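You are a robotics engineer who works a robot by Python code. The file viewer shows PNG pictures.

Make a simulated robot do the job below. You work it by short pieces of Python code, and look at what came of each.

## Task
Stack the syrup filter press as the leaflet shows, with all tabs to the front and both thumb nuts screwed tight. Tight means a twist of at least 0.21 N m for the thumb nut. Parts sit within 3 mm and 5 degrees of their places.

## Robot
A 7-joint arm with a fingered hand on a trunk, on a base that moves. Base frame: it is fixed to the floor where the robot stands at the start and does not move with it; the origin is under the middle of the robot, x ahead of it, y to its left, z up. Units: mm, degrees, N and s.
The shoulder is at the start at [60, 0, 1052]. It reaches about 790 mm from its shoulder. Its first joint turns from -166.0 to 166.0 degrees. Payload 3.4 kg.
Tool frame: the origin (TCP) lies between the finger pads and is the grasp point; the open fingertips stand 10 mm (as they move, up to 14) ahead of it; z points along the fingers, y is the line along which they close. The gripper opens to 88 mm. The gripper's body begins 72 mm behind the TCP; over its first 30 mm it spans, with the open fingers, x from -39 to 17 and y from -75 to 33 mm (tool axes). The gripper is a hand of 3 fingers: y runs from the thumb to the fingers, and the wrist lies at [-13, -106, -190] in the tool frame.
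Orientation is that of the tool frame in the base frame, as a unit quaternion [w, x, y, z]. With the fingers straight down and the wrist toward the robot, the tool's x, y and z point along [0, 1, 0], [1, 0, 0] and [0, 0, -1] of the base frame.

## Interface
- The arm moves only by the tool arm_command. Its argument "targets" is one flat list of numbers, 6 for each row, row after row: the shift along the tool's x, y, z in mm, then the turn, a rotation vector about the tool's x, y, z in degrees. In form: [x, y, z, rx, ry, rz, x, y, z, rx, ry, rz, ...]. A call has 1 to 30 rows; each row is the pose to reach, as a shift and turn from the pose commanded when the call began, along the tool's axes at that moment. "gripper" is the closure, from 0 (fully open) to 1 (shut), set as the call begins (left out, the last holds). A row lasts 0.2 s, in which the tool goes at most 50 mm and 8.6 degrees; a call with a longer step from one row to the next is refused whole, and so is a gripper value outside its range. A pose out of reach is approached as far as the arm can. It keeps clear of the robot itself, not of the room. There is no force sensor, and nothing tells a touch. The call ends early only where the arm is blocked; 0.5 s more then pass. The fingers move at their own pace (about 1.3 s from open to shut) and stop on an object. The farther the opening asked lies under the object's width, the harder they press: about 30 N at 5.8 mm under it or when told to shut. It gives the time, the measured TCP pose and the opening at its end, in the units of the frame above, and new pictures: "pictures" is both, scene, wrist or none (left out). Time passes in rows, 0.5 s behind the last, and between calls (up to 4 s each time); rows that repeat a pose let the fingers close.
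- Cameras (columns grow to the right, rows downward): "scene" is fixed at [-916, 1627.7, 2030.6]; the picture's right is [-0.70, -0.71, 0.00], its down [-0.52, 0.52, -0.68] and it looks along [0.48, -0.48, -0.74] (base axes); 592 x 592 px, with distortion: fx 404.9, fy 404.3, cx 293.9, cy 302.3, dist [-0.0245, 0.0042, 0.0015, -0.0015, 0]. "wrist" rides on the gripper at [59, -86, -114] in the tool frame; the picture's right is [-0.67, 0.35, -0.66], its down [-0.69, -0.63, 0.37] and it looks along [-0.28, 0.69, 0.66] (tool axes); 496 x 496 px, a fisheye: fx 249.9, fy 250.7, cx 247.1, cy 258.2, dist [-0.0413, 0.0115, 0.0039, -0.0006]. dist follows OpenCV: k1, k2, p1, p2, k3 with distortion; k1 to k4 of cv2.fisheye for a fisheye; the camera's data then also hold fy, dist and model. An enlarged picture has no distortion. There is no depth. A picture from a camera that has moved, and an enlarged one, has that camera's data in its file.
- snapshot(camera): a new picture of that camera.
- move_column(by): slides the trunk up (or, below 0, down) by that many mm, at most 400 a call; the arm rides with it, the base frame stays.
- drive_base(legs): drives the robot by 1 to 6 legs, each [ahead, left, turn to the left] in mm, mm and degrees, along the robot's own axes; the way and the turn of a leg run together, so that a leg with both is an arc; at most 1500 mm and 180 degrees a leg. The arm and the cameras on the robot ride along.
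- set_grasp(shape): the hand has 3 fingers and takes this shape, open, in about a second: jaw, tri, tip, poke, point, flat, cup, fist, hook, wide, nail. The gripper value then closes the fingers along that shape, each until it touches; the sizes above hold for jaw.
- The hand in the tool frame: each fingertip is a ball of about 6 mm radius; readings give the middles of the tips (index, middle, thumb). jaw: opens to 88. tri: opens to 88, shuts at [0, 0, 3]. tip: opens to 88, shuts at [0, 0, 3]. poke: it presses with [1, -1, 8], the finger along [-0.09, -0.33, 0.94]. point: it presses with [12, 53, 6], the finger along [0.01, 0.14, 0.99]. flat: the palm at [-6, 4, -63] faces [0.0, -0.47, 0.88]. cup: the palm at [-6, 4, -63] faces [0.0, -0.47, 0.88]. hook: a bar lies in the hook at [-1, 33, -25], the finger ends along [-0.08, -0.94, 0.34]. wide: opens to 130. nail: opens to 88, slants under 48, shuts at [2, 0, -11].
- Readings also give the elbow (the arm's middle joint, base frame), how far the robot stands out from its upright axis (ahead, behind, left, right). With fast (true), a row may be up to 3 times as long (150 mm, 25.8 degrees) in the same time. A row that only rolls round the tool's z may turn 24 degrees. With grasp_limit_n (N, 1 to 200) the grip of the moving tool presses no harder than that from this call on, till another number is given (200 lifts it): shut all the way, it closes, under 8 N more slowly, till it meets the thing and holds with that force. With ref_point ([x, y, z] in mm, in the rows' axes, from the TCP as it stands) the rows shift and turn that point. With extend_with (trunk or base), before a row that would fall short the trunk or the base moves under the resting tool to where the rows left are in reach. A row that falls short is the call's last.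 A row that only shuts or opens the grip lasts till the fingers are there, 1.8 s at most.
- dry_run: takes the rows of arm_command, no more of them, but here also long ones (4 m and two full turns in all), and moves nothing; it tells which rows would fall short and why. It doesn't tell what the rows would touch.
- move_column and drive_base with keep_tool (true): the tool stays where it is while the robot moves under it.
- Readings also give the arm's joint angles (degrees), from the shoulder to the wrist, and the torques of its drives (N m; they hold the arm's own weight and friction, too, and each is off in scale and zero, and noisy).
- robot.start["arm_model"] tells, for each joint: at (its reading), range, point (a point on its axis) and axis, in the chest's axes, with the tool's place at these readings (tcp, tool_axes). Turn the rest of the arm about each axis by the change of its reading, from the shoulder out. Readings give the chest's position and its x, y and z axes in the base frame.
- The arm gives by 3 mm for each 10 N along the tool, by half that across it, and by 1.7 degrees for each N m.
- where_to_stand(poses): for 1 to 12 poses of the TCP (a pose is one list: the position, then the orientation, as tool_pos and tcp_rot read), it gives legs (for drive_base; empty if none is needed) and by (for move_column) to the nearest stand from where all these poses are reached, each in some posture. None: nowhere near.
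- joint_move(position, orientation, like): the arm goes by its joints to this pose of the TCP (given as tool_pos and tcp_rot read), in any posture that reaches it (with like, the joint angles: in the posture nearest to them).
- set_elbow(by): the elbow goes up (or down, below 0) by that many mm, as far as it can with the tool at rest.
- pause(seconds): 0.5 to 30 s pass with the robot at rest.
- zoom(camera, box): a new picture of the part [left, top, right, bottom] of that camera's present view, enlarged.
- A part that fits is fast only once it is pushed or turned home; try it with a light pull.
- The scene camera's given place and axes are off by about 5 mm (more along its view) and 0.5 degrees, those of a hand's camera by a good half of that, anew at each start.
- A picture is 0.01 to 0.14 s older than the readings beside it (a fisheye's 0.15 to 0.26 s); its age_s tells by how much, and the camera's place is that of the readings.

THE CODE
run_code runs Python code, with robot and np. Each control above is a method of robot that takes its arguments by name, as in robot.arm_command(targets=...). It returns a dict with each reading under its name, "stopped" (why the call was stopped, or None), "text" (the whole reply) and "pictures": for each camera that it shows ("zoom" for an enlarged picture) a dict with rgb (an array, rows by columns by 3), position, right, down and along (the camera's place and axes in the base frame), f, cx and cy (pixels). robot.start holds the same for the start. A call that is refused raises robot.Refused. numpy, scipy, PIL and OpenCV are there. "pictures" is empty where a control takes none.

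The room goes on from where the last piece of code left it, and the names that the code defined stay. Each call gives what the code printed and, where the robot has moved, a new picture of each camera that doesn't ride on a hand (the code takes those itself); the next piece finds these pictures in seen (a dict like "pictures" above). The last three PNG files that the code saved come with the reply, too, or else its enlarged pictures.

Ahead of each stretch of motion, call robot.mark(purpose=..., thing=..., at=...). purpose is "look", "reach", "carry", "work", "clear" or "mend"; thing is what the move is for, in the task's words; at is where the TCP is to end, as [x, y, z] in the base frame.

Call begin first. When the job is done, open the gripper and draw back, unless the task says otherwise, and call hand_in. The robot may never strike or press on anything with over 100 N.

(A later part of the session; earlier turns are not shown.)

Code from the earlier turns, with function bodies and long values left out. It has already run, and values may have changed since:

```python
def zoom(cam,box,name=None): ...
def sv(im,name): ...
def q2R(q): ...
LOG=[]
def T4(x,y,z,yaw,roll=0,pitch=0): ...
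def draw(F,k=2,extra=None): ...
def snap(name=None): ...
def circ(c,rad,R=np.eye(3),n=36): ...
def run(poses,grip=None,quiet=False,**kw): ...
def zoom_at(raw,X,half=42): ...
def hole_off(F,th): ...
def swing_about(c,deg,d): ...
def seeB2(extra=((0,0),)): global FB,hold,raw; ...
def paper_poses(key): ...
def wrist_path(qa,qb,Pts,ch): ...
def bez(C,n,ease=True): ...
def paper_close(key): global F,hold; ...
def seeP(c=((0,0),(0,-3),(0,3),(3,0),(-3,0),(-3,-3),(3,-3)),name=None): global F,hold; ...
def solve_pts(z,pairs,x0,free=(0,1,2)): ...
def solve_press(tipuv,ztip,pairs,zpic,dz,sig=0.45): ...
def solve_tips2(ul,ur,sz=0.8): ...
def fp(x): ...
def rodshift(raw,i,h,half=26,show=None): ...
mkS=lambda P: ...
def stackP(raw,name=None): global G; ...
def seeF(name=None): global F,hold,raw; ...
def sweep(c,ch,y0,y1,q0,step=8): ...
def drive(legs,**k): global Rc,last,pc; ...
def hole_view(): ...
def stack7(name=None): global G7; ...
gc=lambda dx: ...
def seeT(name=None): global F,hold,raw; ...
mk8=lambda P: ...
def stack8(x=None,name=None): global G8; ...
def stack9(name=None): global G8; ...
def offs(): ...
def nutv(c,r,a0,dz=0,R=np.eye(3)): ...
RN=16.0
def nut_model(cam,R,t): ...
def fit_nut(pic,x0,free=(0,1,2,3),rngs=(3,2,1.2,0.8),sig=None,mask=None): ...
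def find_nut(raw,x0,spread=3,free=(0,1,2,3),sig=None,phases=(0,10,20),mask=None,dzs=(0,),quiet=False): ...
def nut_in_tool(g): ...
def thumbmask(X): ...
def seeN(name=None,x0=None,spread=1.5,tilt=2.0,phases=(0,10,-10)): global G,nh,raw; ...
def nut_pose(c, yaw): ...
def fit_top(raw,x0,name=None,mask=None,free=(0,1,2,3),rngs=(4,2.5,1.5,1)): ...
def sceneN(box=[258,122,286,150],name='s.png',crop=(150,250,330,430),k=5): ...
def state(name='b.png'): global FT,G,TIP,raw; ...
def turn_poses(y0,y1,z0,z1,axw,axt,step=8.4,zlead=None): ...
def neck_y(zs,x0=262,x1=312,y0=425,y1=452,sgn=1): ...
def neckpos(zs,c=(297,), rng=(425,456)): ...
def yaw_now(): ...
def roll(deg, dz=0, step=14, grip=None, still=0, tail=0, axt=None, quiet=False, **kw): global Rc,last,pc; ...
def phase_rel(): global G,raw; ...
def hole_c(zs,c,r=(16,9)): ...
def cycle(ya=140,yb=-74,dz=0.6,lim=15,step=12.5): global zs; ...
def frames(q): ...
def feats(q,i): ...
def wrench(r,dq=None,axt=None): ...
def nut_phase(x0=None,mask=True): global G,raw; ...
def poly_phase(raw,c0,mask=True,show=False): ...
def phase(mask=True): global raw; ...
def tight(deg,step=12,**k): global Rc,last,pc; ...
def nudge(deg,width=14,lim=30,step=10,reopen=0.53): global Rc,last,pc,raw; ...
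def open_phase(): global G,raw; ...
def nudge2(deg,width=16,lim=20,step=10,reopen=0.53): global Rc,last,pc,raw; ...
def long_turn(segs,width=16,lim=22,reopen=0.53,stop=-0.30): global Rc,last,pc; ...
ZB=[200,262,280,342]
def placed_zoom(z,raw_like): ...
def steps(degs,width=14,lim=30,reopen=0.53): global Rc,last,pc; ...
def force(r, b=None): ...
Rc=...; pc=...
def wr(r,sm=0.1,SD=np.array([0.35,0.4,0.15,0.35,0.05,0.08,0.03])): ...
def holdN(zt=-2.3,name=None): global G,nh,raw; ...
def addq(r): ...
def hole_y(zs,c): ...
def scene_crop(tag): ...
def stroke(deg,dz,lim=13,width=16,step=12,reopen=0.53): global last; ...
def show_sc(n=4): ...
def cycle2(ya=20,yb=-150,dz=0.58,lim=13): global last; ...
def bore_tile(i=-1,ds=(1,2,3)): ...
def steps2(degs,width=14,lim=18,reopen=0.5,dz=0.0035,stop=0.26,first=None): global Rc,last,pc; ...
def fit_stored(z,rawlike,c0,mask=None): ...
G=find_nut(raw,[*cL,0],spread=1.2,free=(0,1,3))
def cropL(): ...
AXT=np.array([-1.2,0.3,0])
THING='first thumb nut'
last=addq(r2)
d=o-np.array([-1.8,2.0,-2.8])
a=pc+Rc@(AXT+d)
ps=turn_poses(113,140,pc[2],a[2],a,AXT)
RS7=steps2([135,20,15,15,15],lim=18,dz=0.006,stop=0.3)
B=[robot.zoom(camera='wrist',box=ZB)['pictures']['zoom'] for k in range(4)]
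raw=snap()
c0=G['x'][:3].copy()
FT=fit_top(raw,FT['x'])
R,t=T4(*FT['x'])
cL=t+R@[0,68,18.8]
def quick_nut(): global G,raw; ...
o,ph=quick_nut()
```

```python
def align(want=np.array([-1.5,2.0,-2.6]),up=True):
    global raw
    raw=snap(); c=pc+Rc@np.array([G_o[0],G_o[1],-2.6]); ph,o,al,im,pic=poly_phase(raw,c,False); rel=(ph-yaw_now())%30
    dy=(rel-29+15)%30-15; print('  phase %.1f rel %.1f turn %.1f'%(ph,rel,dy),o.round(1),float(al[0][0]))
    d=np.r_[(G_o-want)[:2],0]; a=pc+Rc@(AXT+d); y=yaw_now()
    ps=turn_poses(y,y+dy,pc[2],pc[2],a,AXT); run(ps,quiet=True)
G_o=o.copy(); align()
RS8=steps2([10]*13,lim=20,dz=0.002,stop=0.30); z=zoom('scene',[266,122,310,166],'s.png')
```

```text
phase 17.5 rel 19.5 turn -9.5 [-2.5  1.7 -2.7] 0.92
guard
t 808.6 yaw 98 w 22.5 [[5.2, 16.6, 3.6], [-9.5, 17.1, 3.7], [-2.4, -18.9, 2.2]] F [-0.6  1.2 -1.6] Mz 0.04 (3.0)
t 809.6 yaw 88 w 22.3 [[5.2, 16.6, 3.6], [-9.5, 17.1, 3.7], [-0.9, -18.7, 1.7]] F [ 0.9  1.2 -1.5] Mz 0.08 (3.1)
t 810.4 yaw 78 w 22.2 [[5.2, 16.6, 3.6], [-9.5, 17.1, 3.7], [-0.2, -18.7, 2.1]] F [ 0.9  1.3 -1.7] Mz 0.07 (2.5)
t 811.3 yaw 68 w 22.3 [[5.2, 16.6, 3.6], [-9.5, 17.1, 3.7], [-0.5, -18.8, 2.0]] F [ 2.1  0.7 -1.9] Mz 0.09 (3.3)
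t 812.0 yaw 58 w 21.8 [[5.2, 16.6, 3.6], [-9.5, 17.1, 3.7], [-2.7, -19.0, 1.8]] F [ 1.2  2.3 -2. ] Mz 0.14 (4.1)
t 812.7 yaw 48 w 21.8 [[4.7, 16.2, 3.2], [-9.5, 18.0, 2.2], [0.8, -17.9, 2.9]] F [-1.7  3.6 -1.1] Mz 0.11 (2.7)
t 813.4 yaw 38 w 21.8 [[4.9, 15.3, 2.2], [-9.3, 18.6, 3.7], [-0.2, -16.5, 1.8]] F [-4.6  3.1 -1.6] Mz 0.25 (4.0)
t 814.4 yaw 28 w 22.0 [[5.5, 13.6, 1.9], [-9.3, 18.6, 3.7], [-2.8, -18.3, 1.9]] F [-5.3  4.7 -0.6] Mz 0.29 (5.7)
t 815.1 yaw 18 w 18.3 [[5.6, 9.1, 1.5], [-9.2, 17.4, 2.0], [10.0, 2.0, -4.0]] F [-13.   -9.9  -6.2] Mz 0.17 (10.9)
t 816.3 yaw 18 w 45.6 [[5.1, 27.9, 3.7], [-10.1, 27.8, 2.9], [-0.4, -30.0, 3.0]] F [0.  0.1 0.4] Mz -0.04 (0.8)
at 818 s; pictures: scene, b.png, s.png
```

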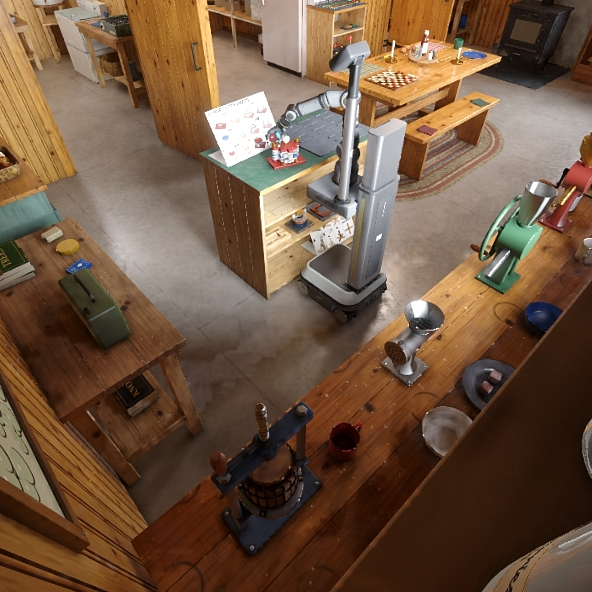

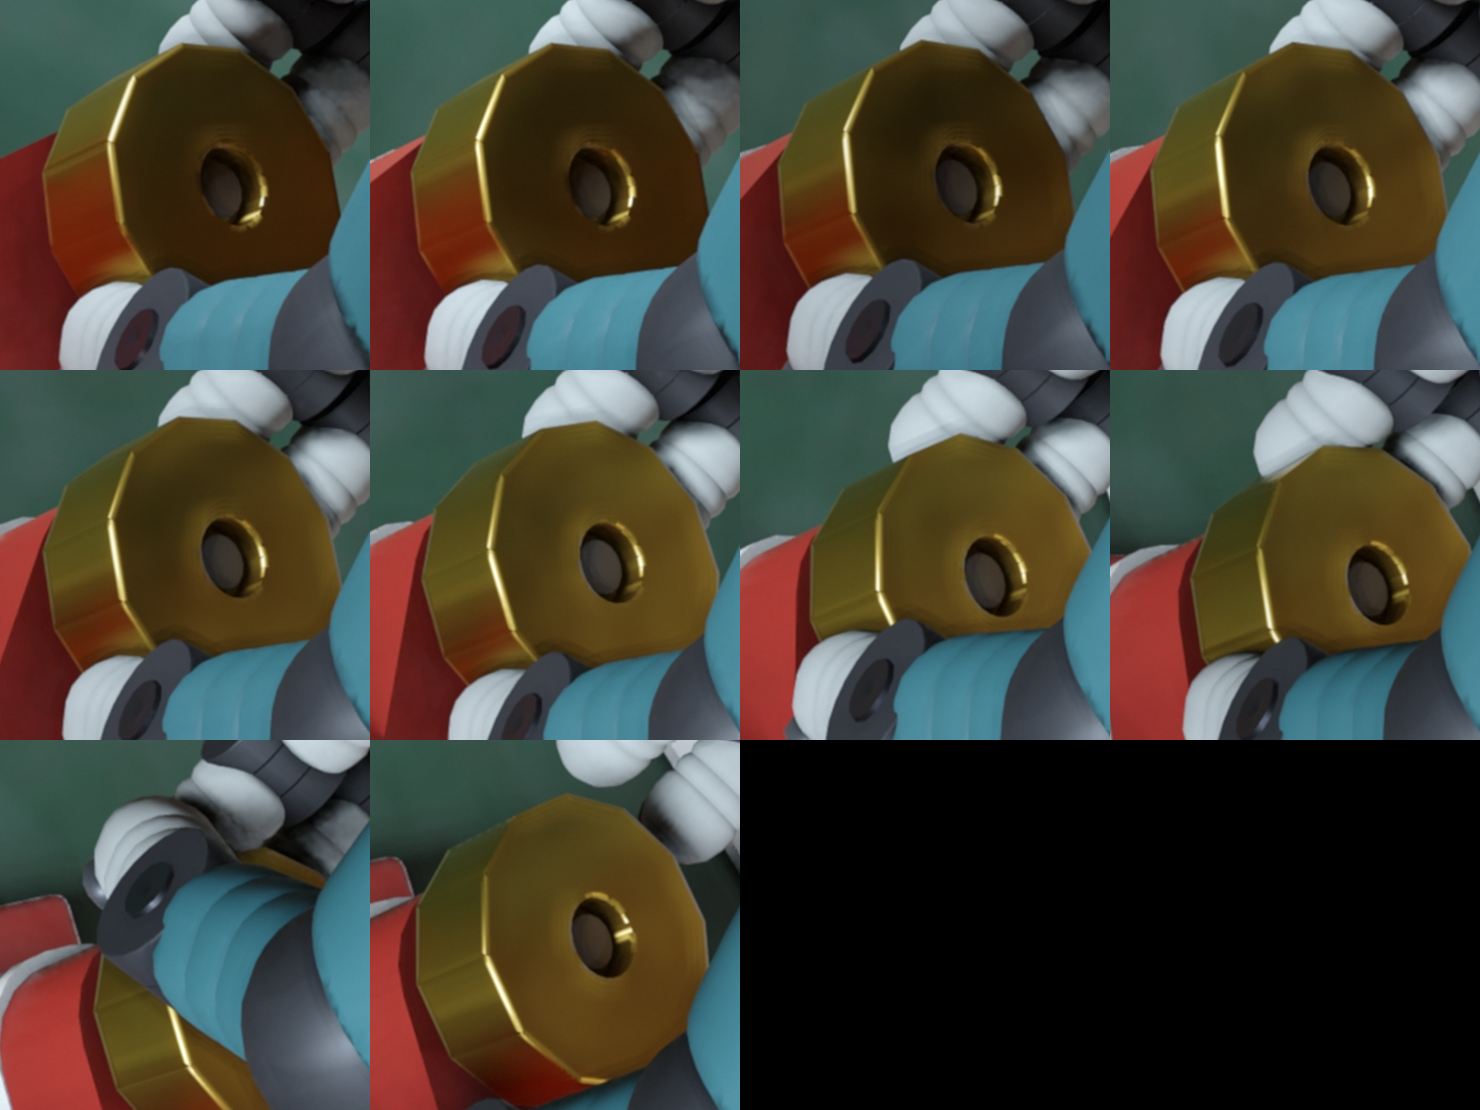

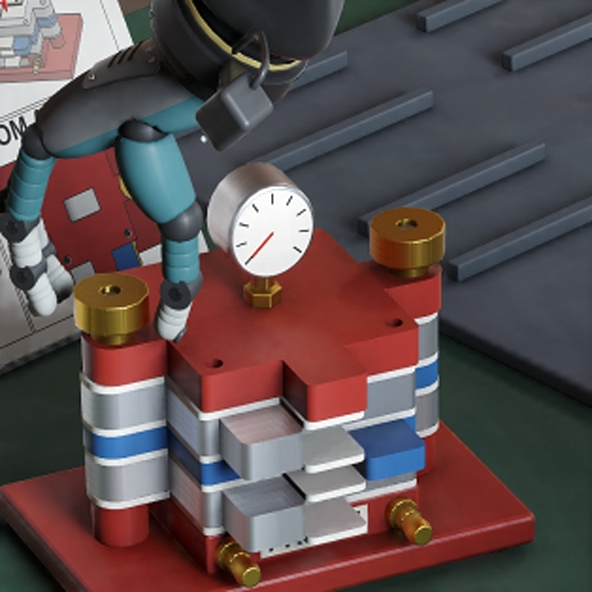

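```python
robot.mark(purpose='work',thing=THING,at=[float(v) for v in pc])
roll(yaw_now()-135,0,step=16,tail=1,quiet=True); G_o,ph=quick_nut()
def align(want=np.array([-1.2,2.0,-2.6]),lo=-15):
    # quick: one picture, then go at once
    global raw
    raw=snap(); pic=zoom_at(raw,circ(pc+Rc@np.array([G_o[0],G_o[1],2.4]),RN+5),half=16); c=pc+Rc@np.array([G_o[0],G_o[1],-2.6]); gs=[]
    for p_ in np.arange(0,30,3):
        try: gs.append(fit_nut(pic,[*c,p_],free=(0,1,3),rngs=(1.5,1.0,0.8)))
        except Exception: pass
    g=max(gs,key=lambda g:g['n']-100*g['rms']); rel=(g['x'][3]-yaw_now())%30; o=nut_in_tool(g)[0]
    dy=(rel-lo)%30+lo; print('  phase %.1f rel %.1f turn %.1f'%(g['x'][3]%30,rel,dy),o.round(1),g['n']); sv(draw(g,1),'c.png')
    d=np.r_[(o-want)[:2],0]; a=pc+Rc@(AXT+d); y=yaw_now()
    run(turn_poses(y,y+dy,pc[2],pc[2],a,AXT),quiet=True)
AXT=np.array([-0.5,0.3,0]); align(lo=-20)
n=int((yaw_now()-52)//9); RS9=steps2([9]*n,lim=21,dz=0.001,stop=0.33)
```

```text
yaw 135.0 phase 27.1 rel 12.1 [-0.5  0.6 -2.6] 33
  phase 1.8 rel 16.8 turn -13.2 [-0.7  0.6 -2.6] 36
twist reached
t 829.7 yaw 113 w 19.3 [[6.2, 17.6, 3.5], [-9.9, 15.7, 2.8], [-3.4, -18.9, 1.8]] F [-0.6 -1.5 -1.2] Mz 0.12 (1.1)
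t 830.7 yaw 104 w 19.8 [[6.2, 17.6, 3.5], [-8.8, 16.5, 3.1], [-1.9, -18.6, 1.4]] F [ 0.8 -0.6 -1.3] Mz 0.12 (3.0)
t 831.6 yaw 95 w 20.3 [[6.9, 15.7, 2.9], [-9.5, 16.5, 3.3], [-1.9, -18.6, 1.4]] F [-2.4 -1.1 -0.7] Mz 0.21 (1.7)
t 832.5 yaw 86 w 20.6 [[5.9, 15.0, 2.5], [-9.5, 16.5, 3.3], [0.3, -18.1, 2.3]] F [-6.9 -1.4 -0.1] Mz 0.35 (3.6)
t 834.3 yaw 86 w 44.2 [[5.0, 28.3, 2.5], [-8.8, 28.0, 2.2], [0.1, -29.3, 1.6]] F [ 0.2 -0.1 -0.6] Mz -0.02 (0.5)
at 835 s; pictures: scene, c.png, b.png
```

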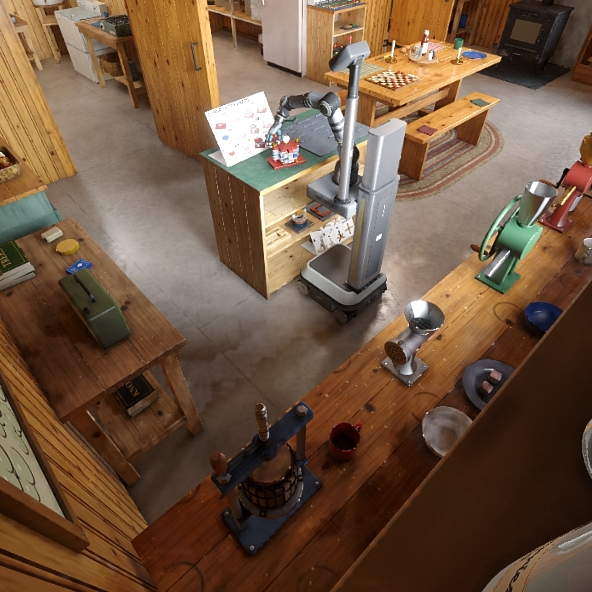

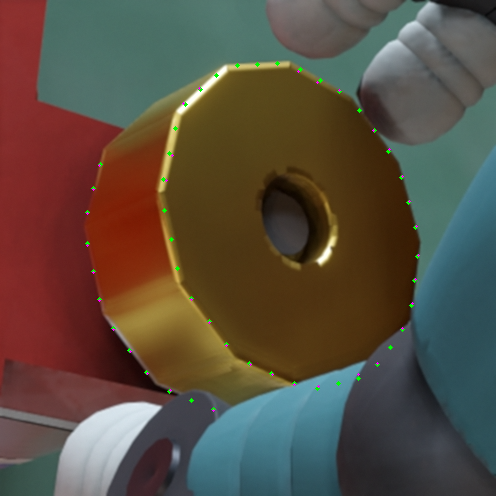

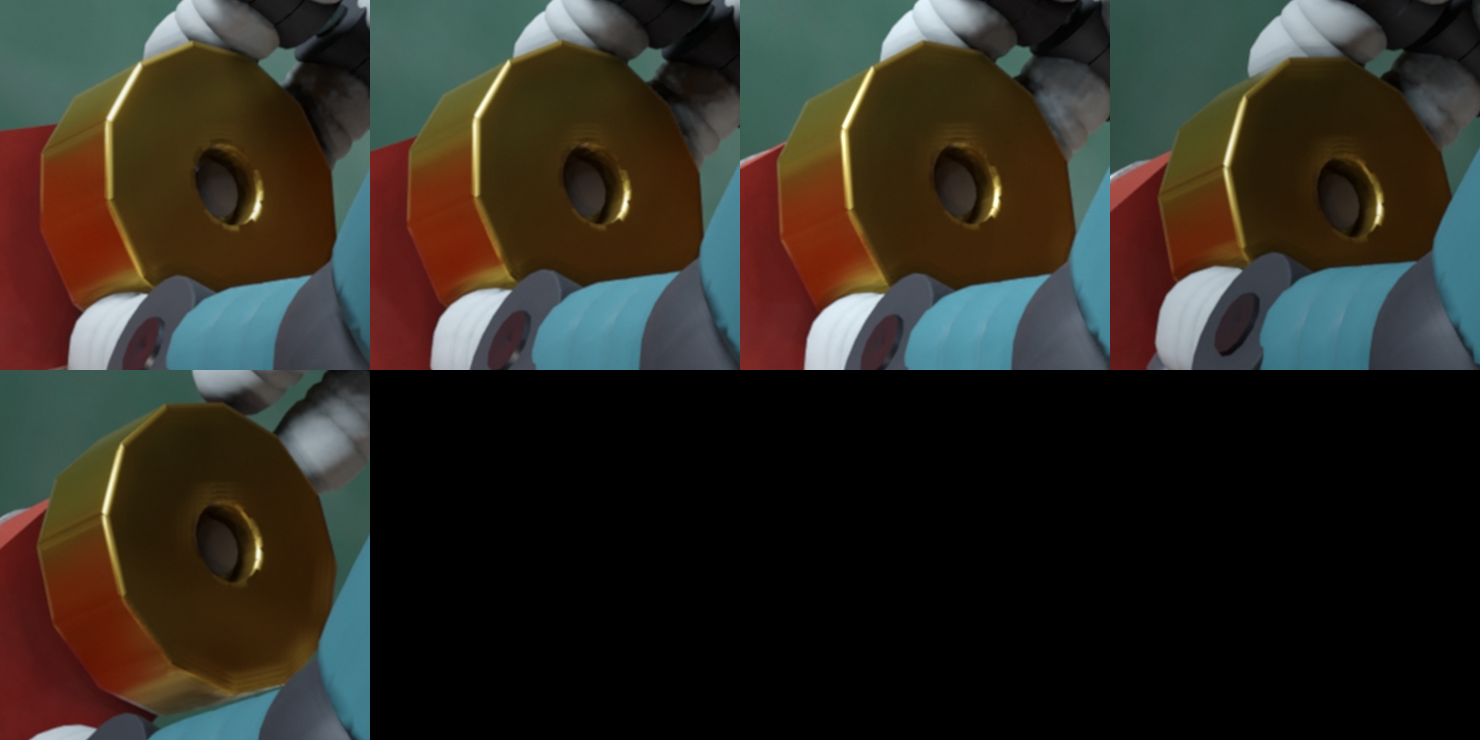

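```python
import inspect
o,ph=quick_nut(); G_o=o
print(pc, yaw_now(), AXT)
sv(np.asarray(raw['rgb']) if isinstance(raw,dict) and 'rgb' in raw else draw(G,1),'a.png')
sv(draw(G,1),'c.png')
z=zoom('scene',[266,122,310,166],'s.png')
```

```text
yaw 85.8 phase 15.0 rel 19.2 [-0.9  3.2 -2.6] 33
[694.91 220.96 979.77] 85.84064107521131 [-0.5  0.3  0. ]
at 843 s; pictures: a.png, c.png, s.png
```

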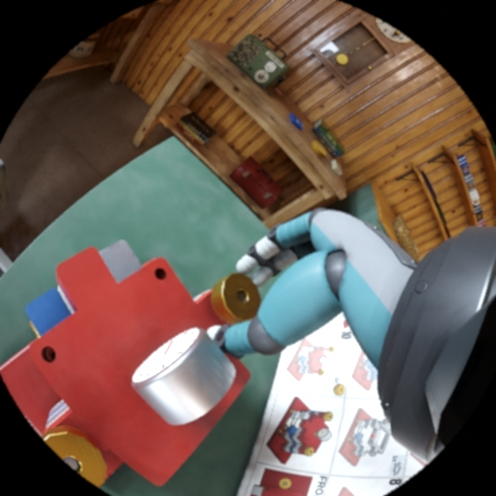

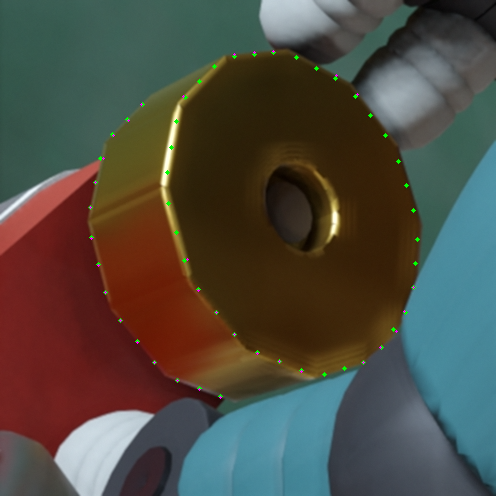

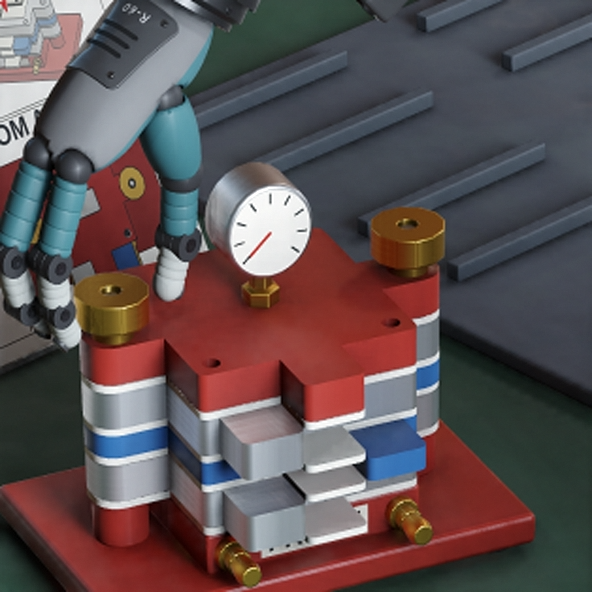

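```python
robot.mark(purpose='work',thing='left thumb nut',at=[float(v) for v in pc])
align(lo=20)
print(yaw_now())
RS10=steps2([8,8,8,8,8,8,8],lim=21,stop=0.30)
```

```text
phase 17.9 rel 22.0 turn 22.0 [-0.9  3.3 -2.6] 32
107.85866063734429
twist reached
t 848.6 yaw 100 w 22.8 [[4.7, 17.3, 2.5], [-8.9, 18.5, 2.2], [-1.5, -18.1, 2.5]] F [-2.3 -0.2  0.5] Mz 0.09 (2.5)
t 849.4 yaw 92 w 23.0 [[6.6, 17.2, 3.2], [-8.5, 16.9, 1.9], [-1.5, -18.1, 2.5]] F [-2.   0.7 -1.5] Mz 0.10 (2.5)
t 850.2 yaw 84 w 23.0 [[6.6, 17.2, 3.2], [-9.3, 17.4, 2.7], [-3.9, -18.1, 1.6]] F [-4.6  0.9 -1.4] Mz 0.21 (4.7)
t 851.0 yaw 76 w 22.3 [[6.7, 16.0, 3.0], [-10.3, 17.9, 3.0], [-3.9, -18.1, 1.6]] F [-4.1  2.3 -1.2] Mz 0.33 (5.2)
t 852.5 yaw 76 w 43.6 [[6.1, 27.9, 2.9], [-8.3, 26.4, 2.7], [0.4, -29.2, 1.9]] F [ 0.2 -0.3 -0.5] Mz -0.00 (0.4)
at 853 s; pictures: scene, c.png, b.png
```

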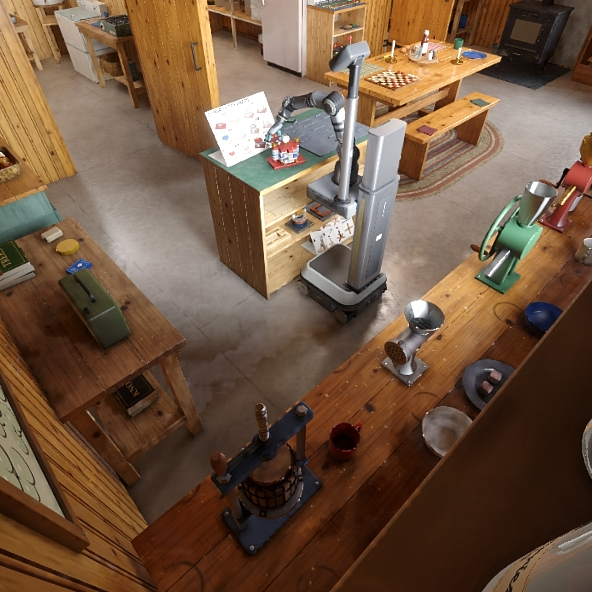

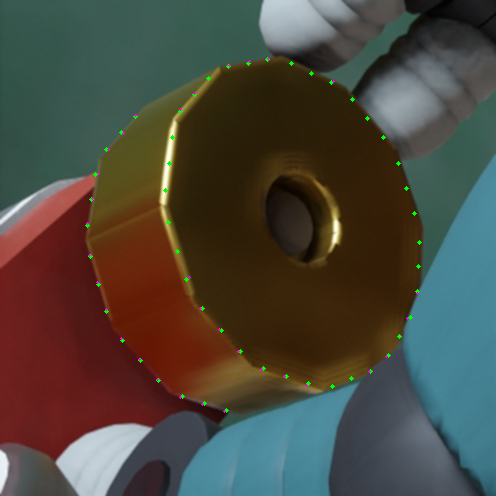

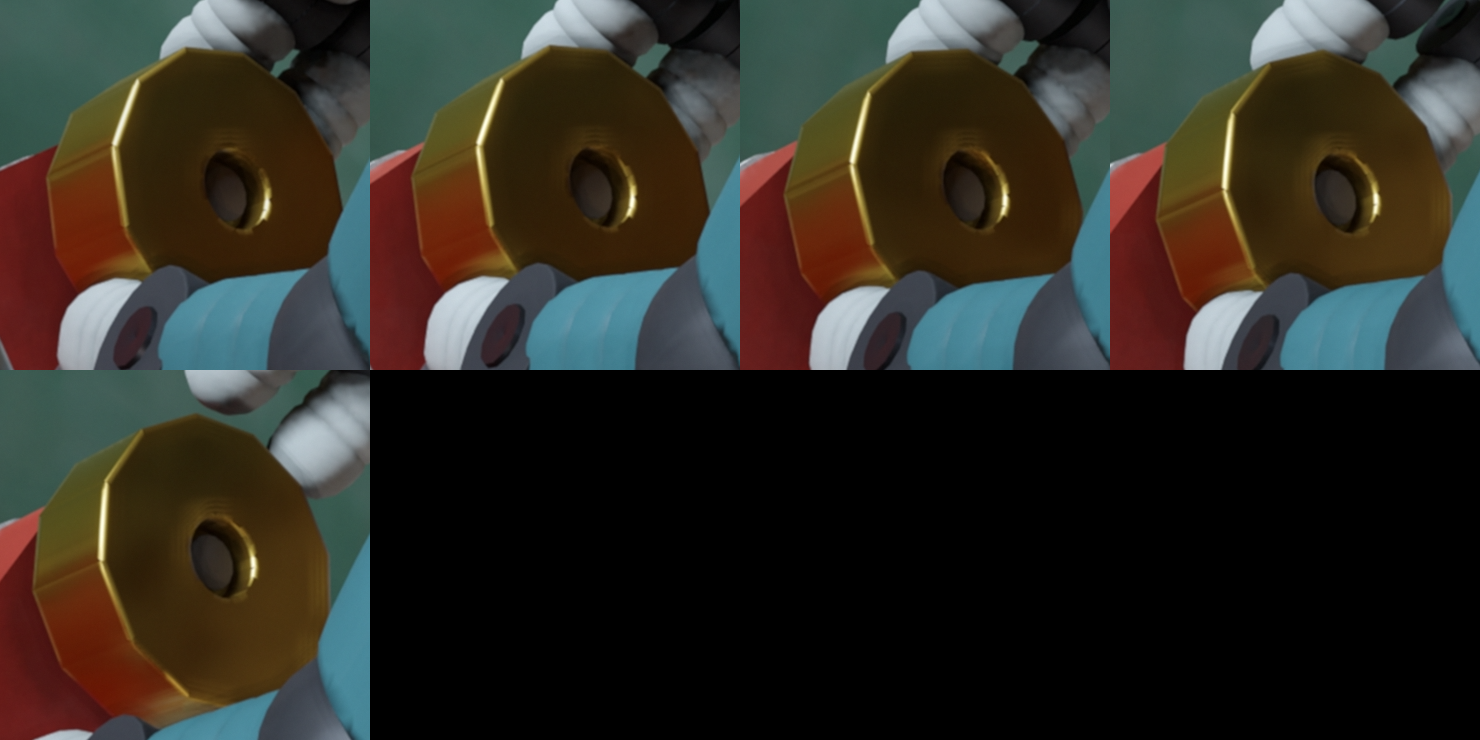

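```python
def phase_of(r):
    p,R=r['cmd']; pic=r['z']; c=np.array(r['tool_pos'])+q2R(r['tcp_rot'])@np.array([-0.9,2.0,-2.6]); gs=[]
    for p_ in np.arange(0,30,3):
        try: gs.append(fit_nut(pic,[*c,p_],free=(0,1,3),rngs=(2.5,1.5,1.0,0.8)))
        except Exception as e: err=e
    if not gs: return str(err)
    g=max(gs,key=lambda g:g['n']-100*g['rms'])
    return round(g['x'][3]%30,1),g['n'],round(g['rms'],3)
o,ph=quick_nut()
for nm,RS in (('RS9',RS9),('RS10',RS10)):
    for r in RS: print(nm,r['clock'],'yaw %.0f'%np.degrees(np.arctan2(r['cmd'][1][1,1],r['cmd'][1][0,1])),phase_of(r),'Mz %.2f'%wr(r,0.03)[0][5])
o,ph=quick_nut()
sv(draw(G,1),'c.png')
```

```text
yaw 75.9 phase 24.9 rel 9.1 [-1.2  1.7 -2.6] 36
RS9 829.7 yaw 113 (np.float64(25.0), 29, 0.18) Mz 0.12
RS9 830.7 yaw 104 (np.float64(12.2), 33, 0.144) Mz 0.12
RS9 831.6 yaw 95 (np.float64(10.9), 30, 0.096) Mz 0.21
RS9 832.5 yaw 86 (np.float64(11.5), 21, 0.108) Mz 0.35
RS9 834.3 yaw 86 (np.float64(12.1), 37, 0.151) Mz -0.02
RS10 848.6 yaw 100 (np.float64(20.0), 25, 0.095) Mz 0.09
RS10 849.4 yaw 92 (np.float64(14.1), 28, 0.155) Mz 0.10
RS10 850.2 yaw 84 (np.float64(10.1), 26, 0.117) Mz 0.21
RS10 851.0 yaw 76 (np.float64(10.6), 26, 0.148) Mz 0.33
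RS10 852.5 yaw 76 (np.float64(13.4), 37, 0.152) Mz -0.00
  yaw 75.9 phase 29.3 rel 13.4 [-1.2  1.7 -2.6] 31
at 861 s; pictures: c.png
```

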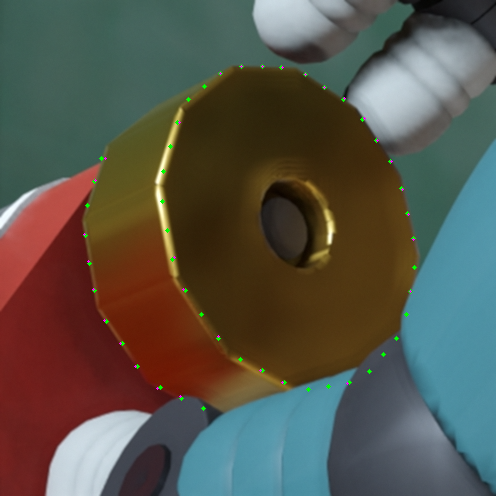

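```python
print(len(LOG))
rows=[]
for i,r in enumerate(LOG):
    try:
        if r['clock']<480: continue
        R=q2R(r['tcp_rot']); y=np.degrees(np.arctan2(R[1,1],R[0,1]))
        try: x=wr(addq(r),0.03)[0]
        except Exception as e: x=np.full(6,np.nan)
        print(i,'t %.1f'%r['clock'],np.round(r['tool_pos'],1),'yaw %.0f'%y,'w %.1f'%r['grip_width'],'F',x[:3].round(1),'Mz %.2f'%x[5])
    except Exception as e: print(i,'err',e)
```

```text
Mz 0.07
246 t 556.9 [693.8 228.  980.5] yaw -17 w 23.6 F [-1.6 -3.6 -0.7] Mz 0.09
247 t 558.1 [695.7 227.  979.4] yaw -29 w 24.4 F [-2.  -2.4  1.4] Mz 0.04
248 t 559.2 [696.  226.7 979.4] yaw -41 w 24.4 F [-3.1 -0.9  1.3] Mz 0.08
249 t 560.8 [694.6 227.3 978.7] yaw -41 w 40.7 F [0.1 0.1 0.2] Mz -0.01
250 t 569.3 [ 636.2 -159.6  907.6] yaw -4 w 44.2 F [ 0.  -0.2 -0.5] Mz 0.05
251 t 570.6 [ 639.7 -159.7  884.3] yaw -4 w 44.2 F [-0.1  0.3 -0.3] Mz 0.03
252 t 571.7 [ 639.6 -159.8  884. ] yaw -4 w 27.5 F [-0.  -0.4 -1.7] Mz 0.01
253 t 574.8 [ 643.7  101.  1021.6] yaw 18 w 26.1 F [ 0.4 -0.1 -1.7] Mz 0.01
254 t 575.9 [ 647.1  101.6 1003.4] yaw 18 w 24.4 F [ 0.  -0.4 -1.3] Mz -0.03
255 t 577.2 [649.1 101.8 991.7] yaw 18 w 18.5 F [-1.5 -0.1 -0.4] Mz 0.03
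256 t 580.3 [648.  102.2 991.1] yaw 18 w 41.2 F [ 0.2 -0.5 -0.9] Mz 0.00
257 t 582.9 [647.1  98.7 986.4] yaw 18 w 41.5 F [-0.   0.1 -0. ] Mz -0.04
258 t 583.5 [647.7  99.  985.3] yaw 18 w 41.5 F [ 0.   0.3 -0. ] Mz -0.02
259 t 587.8 [650.   96.2 985.3] yaw -140 w 24.3 F [-2.2  2.3  0.8] Mz 0.05
260 t 589.6 [650.7  96.8 983.7] yaw -140 w 41.4 F [ 0.1  0.1 -0. ] Mz 0.00
261 t 592.5 [646.5  98.2 984.9] yaw 20 w 44.0 F [ 0.1 -1.2 -1.1] Mz -0.00
262 t 597.1 [648.7  98.5 983.2] yaw -150 w 21.9 F [ 2.1 -1.1 -1.4] Mz 0.08
263 t 601.3 [648.4  98.3 983.9] yaw 20 w 42.9 F [ 0.1 -0.3 -0.5] Mz -0.02
264 t 605.9 [649.6  98.8 983.5] yaw -150 w 23.6 F [ 2.2 -0.3 -1. ] Mz 0.10
265 t 610.0 [647.4  97.5 983.8] yaw 20 w 44.1 F [-0.  -1.1 -0.7] Mz 0.02
266 t 614.7 [649.8  96.7 983.2] yaw -150 w 24.8 F [0.4 2.  1.3] Mz 0.06
267 t 618.9 [647.7 100.1 983.2] yaw 20 w 42.9 F [-0.2 -1.9 -2.1] Mz -0.00
268 t 623.7 [650.   96.8 981.9] yaw -150 w 25.9 F [-1.4  2.5  0.3] Mz 0.03
269 t 627.9 [648.9  98.4 982.1] yaw 20 w 43.5 F [-0.1 -1.4 -1.6] Mz 0.05
270 t 632.6 [649.8  98.6 981.3] yaw -150 w 24.9 F [1.7 1.4 0.2] Mz 0.10
271 t 636.8 [647.7  98.6 979.4] yaw 20 w 42.9 F [-0.1 -1.8 -2.1] Mz -0.04
272 t 641.5 [650.4  98.5 979.6] yaw -150 w 24.5 F [ 0.5  0.9 -3.5] Mz 0.05
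273 t 643.0 [650.1  98.3 981.3] yaw -150 w 43.7 F [0.1 0.2 0.3] Mz -0.00
274 t 645.9 [647.5  98.9 980.3] yaw 20 w 43.8 F [ 0.1 -1.  -1.1] Mz -0.06
275 t 649.3 [649.6  97.9 980.4] yaw -90 w 23.0 F [-0.3 -0.2 -1.4] Mz 0.07
276 t 650.4 [649.8  97.4 980.1] yaw -110 w 23.0 F [ 0.2 -0.6  0.6] Mz -0.03
277 t 651.4 [651.6  97.4 979.8] yaw -130 w 23.0 F [-0.1  0.5  1.1] Mz 0.04
278 t 652.5 [649.6  95.6 980.7] yaw -150 w 23.0 F [-1.8  2.1  1.1] Mz 0.04
279 t 654.0 [649.7  97.4 979.2] yaw -150 w 43.8 F [ 0.1  0.1 -0.1] Mz 0.02
280 t 656.9 [648.2  99.4 980.4] yaw 20 w 43.9 F [ 0.2 -0.5 -0.6] Mz -0.04
281 t 658.6 [647.8 100.2 979.5] yaw 4 w 21.0 F [-3.5 -2.3 -2.4] Mz 0.07
282 t 659.6 [648.1 100.3 979.6] yaw -7 w 20.7 F [-2.8 -2.2 -4.1] Mz 0.07
283 t 660.3 [649.7  99.6 979.6] yaw -18 w 20.9 F [-1.6 -1.5 -4.3] Mz 0.09
284 t 661.2 [649.9  99.7 979.6] yaw -29 w 20.9 F [-0.7 -0.2 -3.5] Mz 0.08
285 t 661.9 [650.2 100.  979.7] yaw -40 w 20.5 F [-3.4 -1.2 -4.4] Mz 0.10
286 t 662.6 [650.2  98.8 979.5] yaw -51 w 20.5 F [-4.5 -0.3 -2. ] Mz 0.08
287 t 663.5 [650.4  98.7 979.6] yaw -62 w 20.5 F [-3.1 -0.8 -2.1] Mz 0.07
288 t 664.1 [650.4  98.4 979.6] yaw -73 w 20.5 F [-4.4 -0.5 -2.9] Mz 0.07
289 t 664.8 [650.6  98.4 980.7] yaw -84 w 20.4 F [-3.6  0.  -2.1] Mz 0.04
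290 t 665.4 [650.8  98.2 980.7] yaw -95 w 20.4 F [-2.2 -1.  -2.2] Mz 0.06
291 t 666.0 [650.2  96.2 978.9] yaw -106 w 20.6 F [-0.7 -0.9 -2. ] Mz 0.08
292 t 666.6 [650.5  95.7 979. ] yaw -117 w 20.6 F [-0.4 -1.5 -3. ] Mz 0.09
293 t 667.2 [652.5  96.9 978.3] yaw -128 w 20.6 F [-1.6 -1.9 -3.1] Mz 0.01
294 t 667.9 [652.1  96.6 978.3] yaw -139 w 20.6 F [-2.5  0.2 -2.8] Mz 0.05
295 t 668.5 [648.8  95.5 979.9] yaw -150 w 20.6 F [-2.6 -2.3 -6.1] Mz 0.07
296 t 669.8 [650.7  97.5 980.8] yaw -150 w 43.1 F [0.2 0.3 1. ] Mz -0.02
297 t 672.5 [648.3  98.8 979.6] yaw 0 w 44.1 F [ 0.4  0.  -0.4] Mz 0.04
298 t 674.0 [648.   98.6 979.3] yaw -8 w 19.9 F [-0.9 -1.3 -3.4] Mz 0.07
299 t 674.7 [648.3  98.7 979.4] yaw -16 w 20.0 F [ 1.2  1.6 -3.9] Mz 0.09
300 t 675.4 [648.   98.5 979.5] yaw -24 w 19.7 F [ 2.1 -0.1 -3.4] Mz 0.08
301 t 676.4 [648.3  99.2 979.5] yaw -32 w 19.9 F [-1.5 -1.6 -2.9] Mz 0.12
302 t 677.3 [650.   98.  979.8] yaw -40 w 20.1 F [-4.  -1.2 -2.9] Mz 0.14
303 t 678.0 [650.3  97.8 979.8] yaw -48 w 20.3 F [-5.7 -0.6 -4.1] Mz 0.15
304 t 678.6 [650.6  99.2 979.7] yaw -56 w 20.3 F [-4.1 -0.4 -1.6] Mz 0.11
305 t 679.3 [650.9  99.1 979.9] yaw -64 w 20.3 F [-5.1 -0.5 -2. ] Mz 0.13
306 t 679.9 [651.8  98.5 979. ] yaw -72 w 20.3 F [-4.2 -0.6 -1.9] Mz 0.20
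307 t 680.6 [651.9  98.1 979.1] yaw -80 w 20.3 F [-3.9 -0.8 -2.6] Mz 0.16
308 t 681.6 [650.5  99.1 980.5] yaw -88 w 20.3 F [-3.5 -1.2 -0.4] Mz 0.17
309 t 682.8 [650.9  98.7 980.4] yaw -96 w 20.2 F [-5.3 -0.   0.2] Mz 0.13
310 t 683.8 [651.9  98.1 979.5] yaw -104 w 19.9 F [-4.4 -1.4 -2.3] Mz 0.22
311 t 684.8 [652.1  97.7 979.5] yaw -112 w 19.7 F [-3.6 -1.4 -2.9] Mz 0.24
312 t 685.7 [652.1  97.4 979.5] yaw -119 w 19.7 F [-4.9 -1.3 -3.2] Mz 0.26
313 t 687.4 [649.9  98.5 980. ] yaw -120 w 43.8 F [0.1 0.1 0.3] Mz -0.02
314 t 743.7 [ 694.2  226.9 1004.6] yaw -52 w 43.9 F [0.4 0.3 0.2] Mz 0.05
315 t 752.6 [696.7 224.3 979.7] yaw -52 w 43.9 F [0.2 0.3 0.8] Mz 0.00
316 t 754.1 [697.2 224.  981.2] yaw -52 w 20.4 F [ 1.  -3.3 -9.1] Mz -0.02
317 t 754.5 [696.5 223.4 980.5] yaw -52 w 20.2 F [ 3.8 -1.8 -0.8] Mz -0.02
318 t 755.6 [696.4 223.6 980.5] yaw -32 w 20.2 F [ 4.3 -0.3 -0.9] Mz -0.04
319 t 757.5 [695.  224.6 980.4] yaw 13 w 20.1 F [ 2.7 -3.  -1.3] Mz -0.02
320 t 760.4 [695.3 224.1 980.9] yaw 113 w 19.2 F [ 1.4 -0.8 -0.9] Mz -0.02
321 t 762.3 [695.6 223.4 981.7] yaw 113 w 43.3 F [ 0.  -0.1 -0.5] Mz -0.01
322 t 768.8 [694.4 221.8 980.9] yaw 140 w 44.3 F [ 0.2 -0.2 -1.1] Mz -0.01
323 t 773.1 [692.5 226.4 980.9] yaw 5 w 16.8 F [-5.6 -3.2 -1.2] Mz 0.08
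324 t 774.4 [695.6 227.4 981.6] yaw -15 w 15.9 F [-8.3 -3.7 -1.2] Mz 0.15
325 t 775.4 [695.7 227.4 981.5] yaw -30 w 16.1 F [-9.  -3.4 -0.5] Mz 0.15
326 t 776.6 [697.3 226.5 982.2] yaw -44 w 16.9 F [-10.1  -2.   -0.6] Mz 0.18
327 t 777.9 [698.8 226.2 981.5] yaw -59 w 16.2 F [-17.4  -0.2  -2.8] Mz 0.34
328 t 780.3 [694.5 223.7 980.9] yaw -60 w 43.9 F [0.5 0.2 0.9] Mz -0.03
329 t 799.6 [693.7 221.  980.1] yaw 118 w 43.9 F [-0.1 -0.1 -0.7] Mz 0.01
330 t 807.1 [695.  221.7 980.8] yaw 108 w 43.9 F [ 0.1 -0.2 -0.3] Mz 0.03
331 t 808.6 [695.  221.4 980.7] yaw 99 w 22.5 F [-0.6  1.2 -1.6] Mz 0.04
332 t 809.6 [695.1 221.7 980.7] yaw 89 w 22.3 F [ 0.9  1.2 -1.5] Mz 0.08
333 t 810.4 [695.4 221.8 980.8] yaw 79 w 22.2 F [ 0.9  1.3 -1.7] Mz 0.07
334 t 811.3 [695.1 222.  980.7] yaw 68 w 22.3 F [ 2.1  0.7 -1.9] Mz 0.09
335 t 812.0 [695.7 223.7 981. ] yaw 59 w 21.8 F [ 1.2  2.3 -2. ] Mz 0.14
336 t 812.7 [692.  224.7 980.6] yaw 49 w 21.8 F [-1.7  3.6 -1.1] Mz 0.11
337 t 813.4 [691.6 226.2 981. ] yaw 39 w 21.8 F [-4.6  3.1 -1.6] Mz 0.25
338 t 814.4 [691.  228.3 981.4] yaw 29 w 22.0 F [-5.3  4.7 -0.6] Mz 0.29
339 t 815.1 [695.1 232.3 979.9] yaw 19 w 18.3 F [-13.   -9.9  -6.2] Mz 0.17
340 t 816.3 [694.1 224.6 980.9] yaw 19 w 45.6 F [0.  0.1 0.4] Mz -0.04
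341 t 820.7 [695.2 223.5 979.5] yaw 135 w 44.6 F [ 0.2  0.  -0.2] Mz -0.03
342 t 828.1 [695.  221.  980.1] yaw 122 w 44.6 F [-0.1 -0.1 -0.3] Mz 0.05
343 t 829.7 [695.2 222.  980.3] yaw 113 w 19.3 F [-0.6 -1.5 -1.2] Mz 0.12
344 t 830.7 [695.6 222.3 980.4] yaw 104 w 19.8 F [ 0.8 -0.6 -1.3] Mz 0.12
345 t 831.6 [695.1 222.2 980.3] yaw 95 w 20.3 F [-2.4 -1.1 -0.7] Mz 0.21
346 t 832.5 [693.8 222.8 980.2] yaw 86 w 20.6 F [-6.9 -1.4 -0.1] Mz 0.35
347 t 834.3 [695.1 220.8 980.1] yaw 86 w 44.2 F [ 0.2 -0.1 -0.6] Mz -0.02
348 t 846.9 [695.1 223.3 980.1] yaw 108 w 44.5 F [0.  0.  0.2] Mz 0.07
349 t 848.6 [692.9 221.9 980.6] yaw 100 w 22.8 F [-2.3 -0.2  0.5] Mz 0.09
350 t 849.4 [694.5 222.3 979.9] yaw 92 w 23.0 F [-2.   0.7 -1.5] Mz 0.10
351 t 850.2 [693.8 221.4 980.8] yaw 84 w 23.0 F [-4.6  0.9 -1.4] Mz 0.21
352 t 851.0 [693.6 221.9 980.8] yaw 76 w 22.3 F [-4.1  2.3 -1.2] Mz 0.33
353 t 852.5 [695.2 223.7 979.3] yaw 76 w 43.6 F [ 0.2 -0.3 -0.5] Mz -0.00
at 861 s; pictures: none, as the robot has not moved
```

```python
for i,r in enumerate(LOG[:250]):
    try:
        if i<170: continue
        R=q2R(r['tcp_rot']); y=np.degrees(np.arctan2(R[1,1],R[0,1]))
        try: x=wr(addq(r),0.03)[0]
        except Exception as e: x=np.full(6,np.nan)
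        print(i,'%.0f'%r['clock'],np.round(r['tool_pos'],0).astype(int),'y%.0f'%y,'w%.0f'%r['grip_width'],x[:3].round(0).astype(int),'%.2f'%x[5])
    except Exception as e: print(i,'err',e)
```

```text
170 340 [630 -50 884] y69 w45 [0 0 0] -0.01
171 343 [ 644 -116  904] y9 w45 [0 0 0] -0.05
172 344 [ 643 -119  885] y9 w45 [0 0 0] -0.01
173 346 [ 643 -119  885] y9 w24 [ 0 -1 -2] 0.02
174 351 [ 716  215 1023] y125 w24 [ 0  0 -2] 0.02
175 352 [ 713  217 1002] y125 w24 [ 0  0 -2] -0.01
176 353 [712 218 994] y125 w24 [ 0  0 -2] -0.01
177 354 [712 218 990] y125 w24 [ 0  0 -1] 0.02
178 355 [713 218 986] y125 w23 [-2 -2 -1] 0.01
179 358 [715 222 986] y35 w23 [-1  1  3] 0.06
180 361 [720 221 985] y-70 w23 [-1 -1  3] 0.07
181 366 [714 217 985] y135 w44 [0 0 0] -0.04
182 371 [718 221 982] y-70 w23 [ 3 -1  0] -0.06
183 376 [717 218 984] y140 w45 [0 0 0] -0.01
184 382 [718 220 983] y-74 w22 [-2  0 -1] 0.10
185 386 [715 218 982] y140 w45 [0 0 0] -0.05
186 392 [720 221 981] y-74 w22 [ 1 -2 -2] 0.06
187 397 [714 217 981] y140 w43 [-1  0  0] 0.00
188 402 [718 220 982] y-74 w22 [3 0 0] 0.04
189 407 [716 217 982] y140 w45 [0 0 0] -0.02
190 413 [720 219 982] y-74 w24 [-1  0 -1] 0.07
191 418 [714 218 982] y140 w44 [0 0 0] 0.05
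192 423 [720 220 980] y-74 w17 [-6  0 -1] 0.13
193 427 [715 222 981] y37 w44 [0 0 0] -0.02
194 429 [715 226 980] y13 w18 [-3 -4  0] 0.06
195 431 [717 223 980] y-17 w18 [-2 -1  1] 0.06
196 432 [720 224 980] y-45 w18 [-6 -3 -2] 0.12
197 437 [719 220 980] y-73 w18 [-3 -1  1] 0.09
198 451 [715 217 980] y134 w45 [0 0 0] 0.01
199 455 [713 217 980] y116 w19 [-5 -2  1] 0.11
200 456 [713 219 980] y102 w19 [-5  0  1] 0.07
201 459 [712 220 979] y88 w19 [-4 -2  0] 0.08
202 460 [713 222 979] y48 w18 [-5  2 -1] 0.04
203 464 [716 226 979] y8 w18 [-7  1 -2] 0.06
204 467 [722 228 979] y-32 w0 [-18  -8  -3] 0.09
205 470 [724 222 978] y-72 w0 [-14   1  -5] 0.05
206 478 [718 221 980] y-72 w46 [0 0 0] 0.01
207 482 [696 227 981] y-50 w46 [0 0 0] 0.05
208 485 [695 227 981] y135 w46 [0 0 0] -0.05
209 485 [696 226 979] y135 w46 [0 0 0] 0.04
210 487 [694 224 979] y108 w21 [-2  1  1] 0.02
211 489 [694 225 980] y108 w42 [0 0 0] -0.01
212 494 [694 226 979] y33 w22 [ 1  1 -6] 0.02
213 497 [694 226 980] y33 w41 [0 2 3] -0.04
214 502 [694 226 981] y143 w41 [0 0 1] -0.01
215 504 [694 225 979] y93 w23 [-3  0 -1] 0.09
216 506 [693 227 980] y48 w23 [-1 -2 -2] 0.02
217 508 [695 228 980] y-7 w18 [-4  0 -2] 0.10
218 511 [695 227 982] y-60 w15 [ 6 -1  5] -0.06
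219 512 [696 228 981] y-60 w40 [0 0 0] 0.01
220 520 [694 226 981] y-10 w41 [0 0 0] 0.06
221 522 [695 227 980] y-18 w21 [ 0  0 -2] -0.02
222 523 [695 228 981] y-26 w20 [-4 -2 -2] 0.08
223 523 [696 228 981] y-34 w20 [-4 -1 -4] 0.09
224 525 [693 225 980] y-42 w18 [ 7  1 -6] 0.01
225 526 [692 227 980] y-50 w18 [ 8  1 -3] 0.02
226 526 [692 227 980] y-58 w18 [ 9  1 -2] -0.03
227 528 [694 227 980] y-58 w41 [0 0 0] 0.04
228 534 [694 226 982] y135 w41 [ 0  0 -1] 0.06
229 536 [695 223 980] y123 w19 [-7  0 -3] 0.08
230 537 [692 225 981] y111 w19 [-9  2 -3] 0.15
231 538 [691 225 981] y99 w19 [-10   4  -3] 0.10
232 539 [689 225 981] y87 w19 [-14   5  -5] 0.15
233 541 [695 227 981] y87 w42 [0 0 0] 0.01
234 544 [694 236 982] y87 w43 [0 1 0] 0.01
235 545 [695 238 983] y87 w46 [-1  6  2] 0.00
236 546 [698 235 982] y77 w43 [ 0 11  4] 0.09
237 547 [700 234 982] y67 w42 [ 2 13  5] 0.15
238 548 [696 226 980] y67 w37 [1 5 2] 0.09
239 550 [694 226 980] y67 w45 [0 1 1] -0.03
240 552 [694 227 980] y55 w25 [ 1 -1 -2] 0.07
241 552 [694 227 979] y43 w25 [1 0 1] 0.05
242 553 [692 227 980] y31 w25 [ 2 -3  2] 0.03
243 554 [694 228 980] y19 w25 [ 1 -2  0] 0.06
244 555 [694 228 980] y7 w25 [ 1 -2 -1] 0.05
245 556 [694 228 980] y-5 w24 [-1 -3  0] 0.07
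246 557 [694 228 980] y-17 w24 [-2 -4 -1] 0.09
247 558 [696 227 979] y-29 w24 [-2 -2  1] 0.04
248 559 [696 227 979] y-41 w24 [-3 -1  1] 0.08
249 561 [695 227 979] y-41 w41 [0 0 0] -0.01
at 861 s; pictures: none, as the robot has not moved
```

```python
B=[]
for k in range(12):
    r=robot.zoom(camera='wrist',box=ZB); B.append(r)
print(B[0].keys(), B[0]['text'][:300])
def fitpic(pic,c,free=(0,1,3)):
    gs=[]
    for p_ in np.arange(0,30,3):
        try: gs.append(fit_nut(pic,[*c,p_],free=free,rngs=(2.0,1.5,1.0,0.8)))
        except Exception as e: pass
    return max(gs,key=lambda g:g['n']-100*g['rms'])
c=pc+Rc@np.array([-1.2,1.7,-2.6])
for r in B:
    g=fitpic(r['pictures']['zoom'],c); print(r.get('clock'),g['x'][:3].round(2),round(g['x'][3]%30,1),g['n'],round(g['rms'],2))
Z_=[np.asarray(r['pictures']['zoom']['rgb'])[30:430,20:420] for r in B]
sv(np.vstack([np.hstack(Z_[k:k+4]) for k in range(0,12,4)]),'b.png')
```

```text
dict_keys(['stopped', 'text', '5.86 times; it has an f, cx and cy of its own', 'pictures']) 5.86 times; it has an f, cx and cy of its own
None [697.04 226.32 982.26] 28.4 13 0.15
None [697.16 227.41 982.26] 1.6 31 0.19
None [697.13 227.36 982.26] 4.3 32 0.18
None [697.2  227.29 982.26] 8.4 31 0.12
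None [697.07 227.31 982.26] 3.6 30 0.17
None [697.1  227.4  982.26] 6.2 30 0.15
None [697.11 227.39 982.26] 6.0 32 0.17
None [697.08 227.39 982.26] 6.0 30 0.16
None [697.08 227.34 982.26] 5.5 31 0.18
None [697.16 227.4  982.26] 5.5 30 0.15
None [697.08 227.36 982.26] 4.9 33 0.18
None [697.16 227.4  982.26] 5.9 30 0.15
at 867 s; pictures: b.png
```

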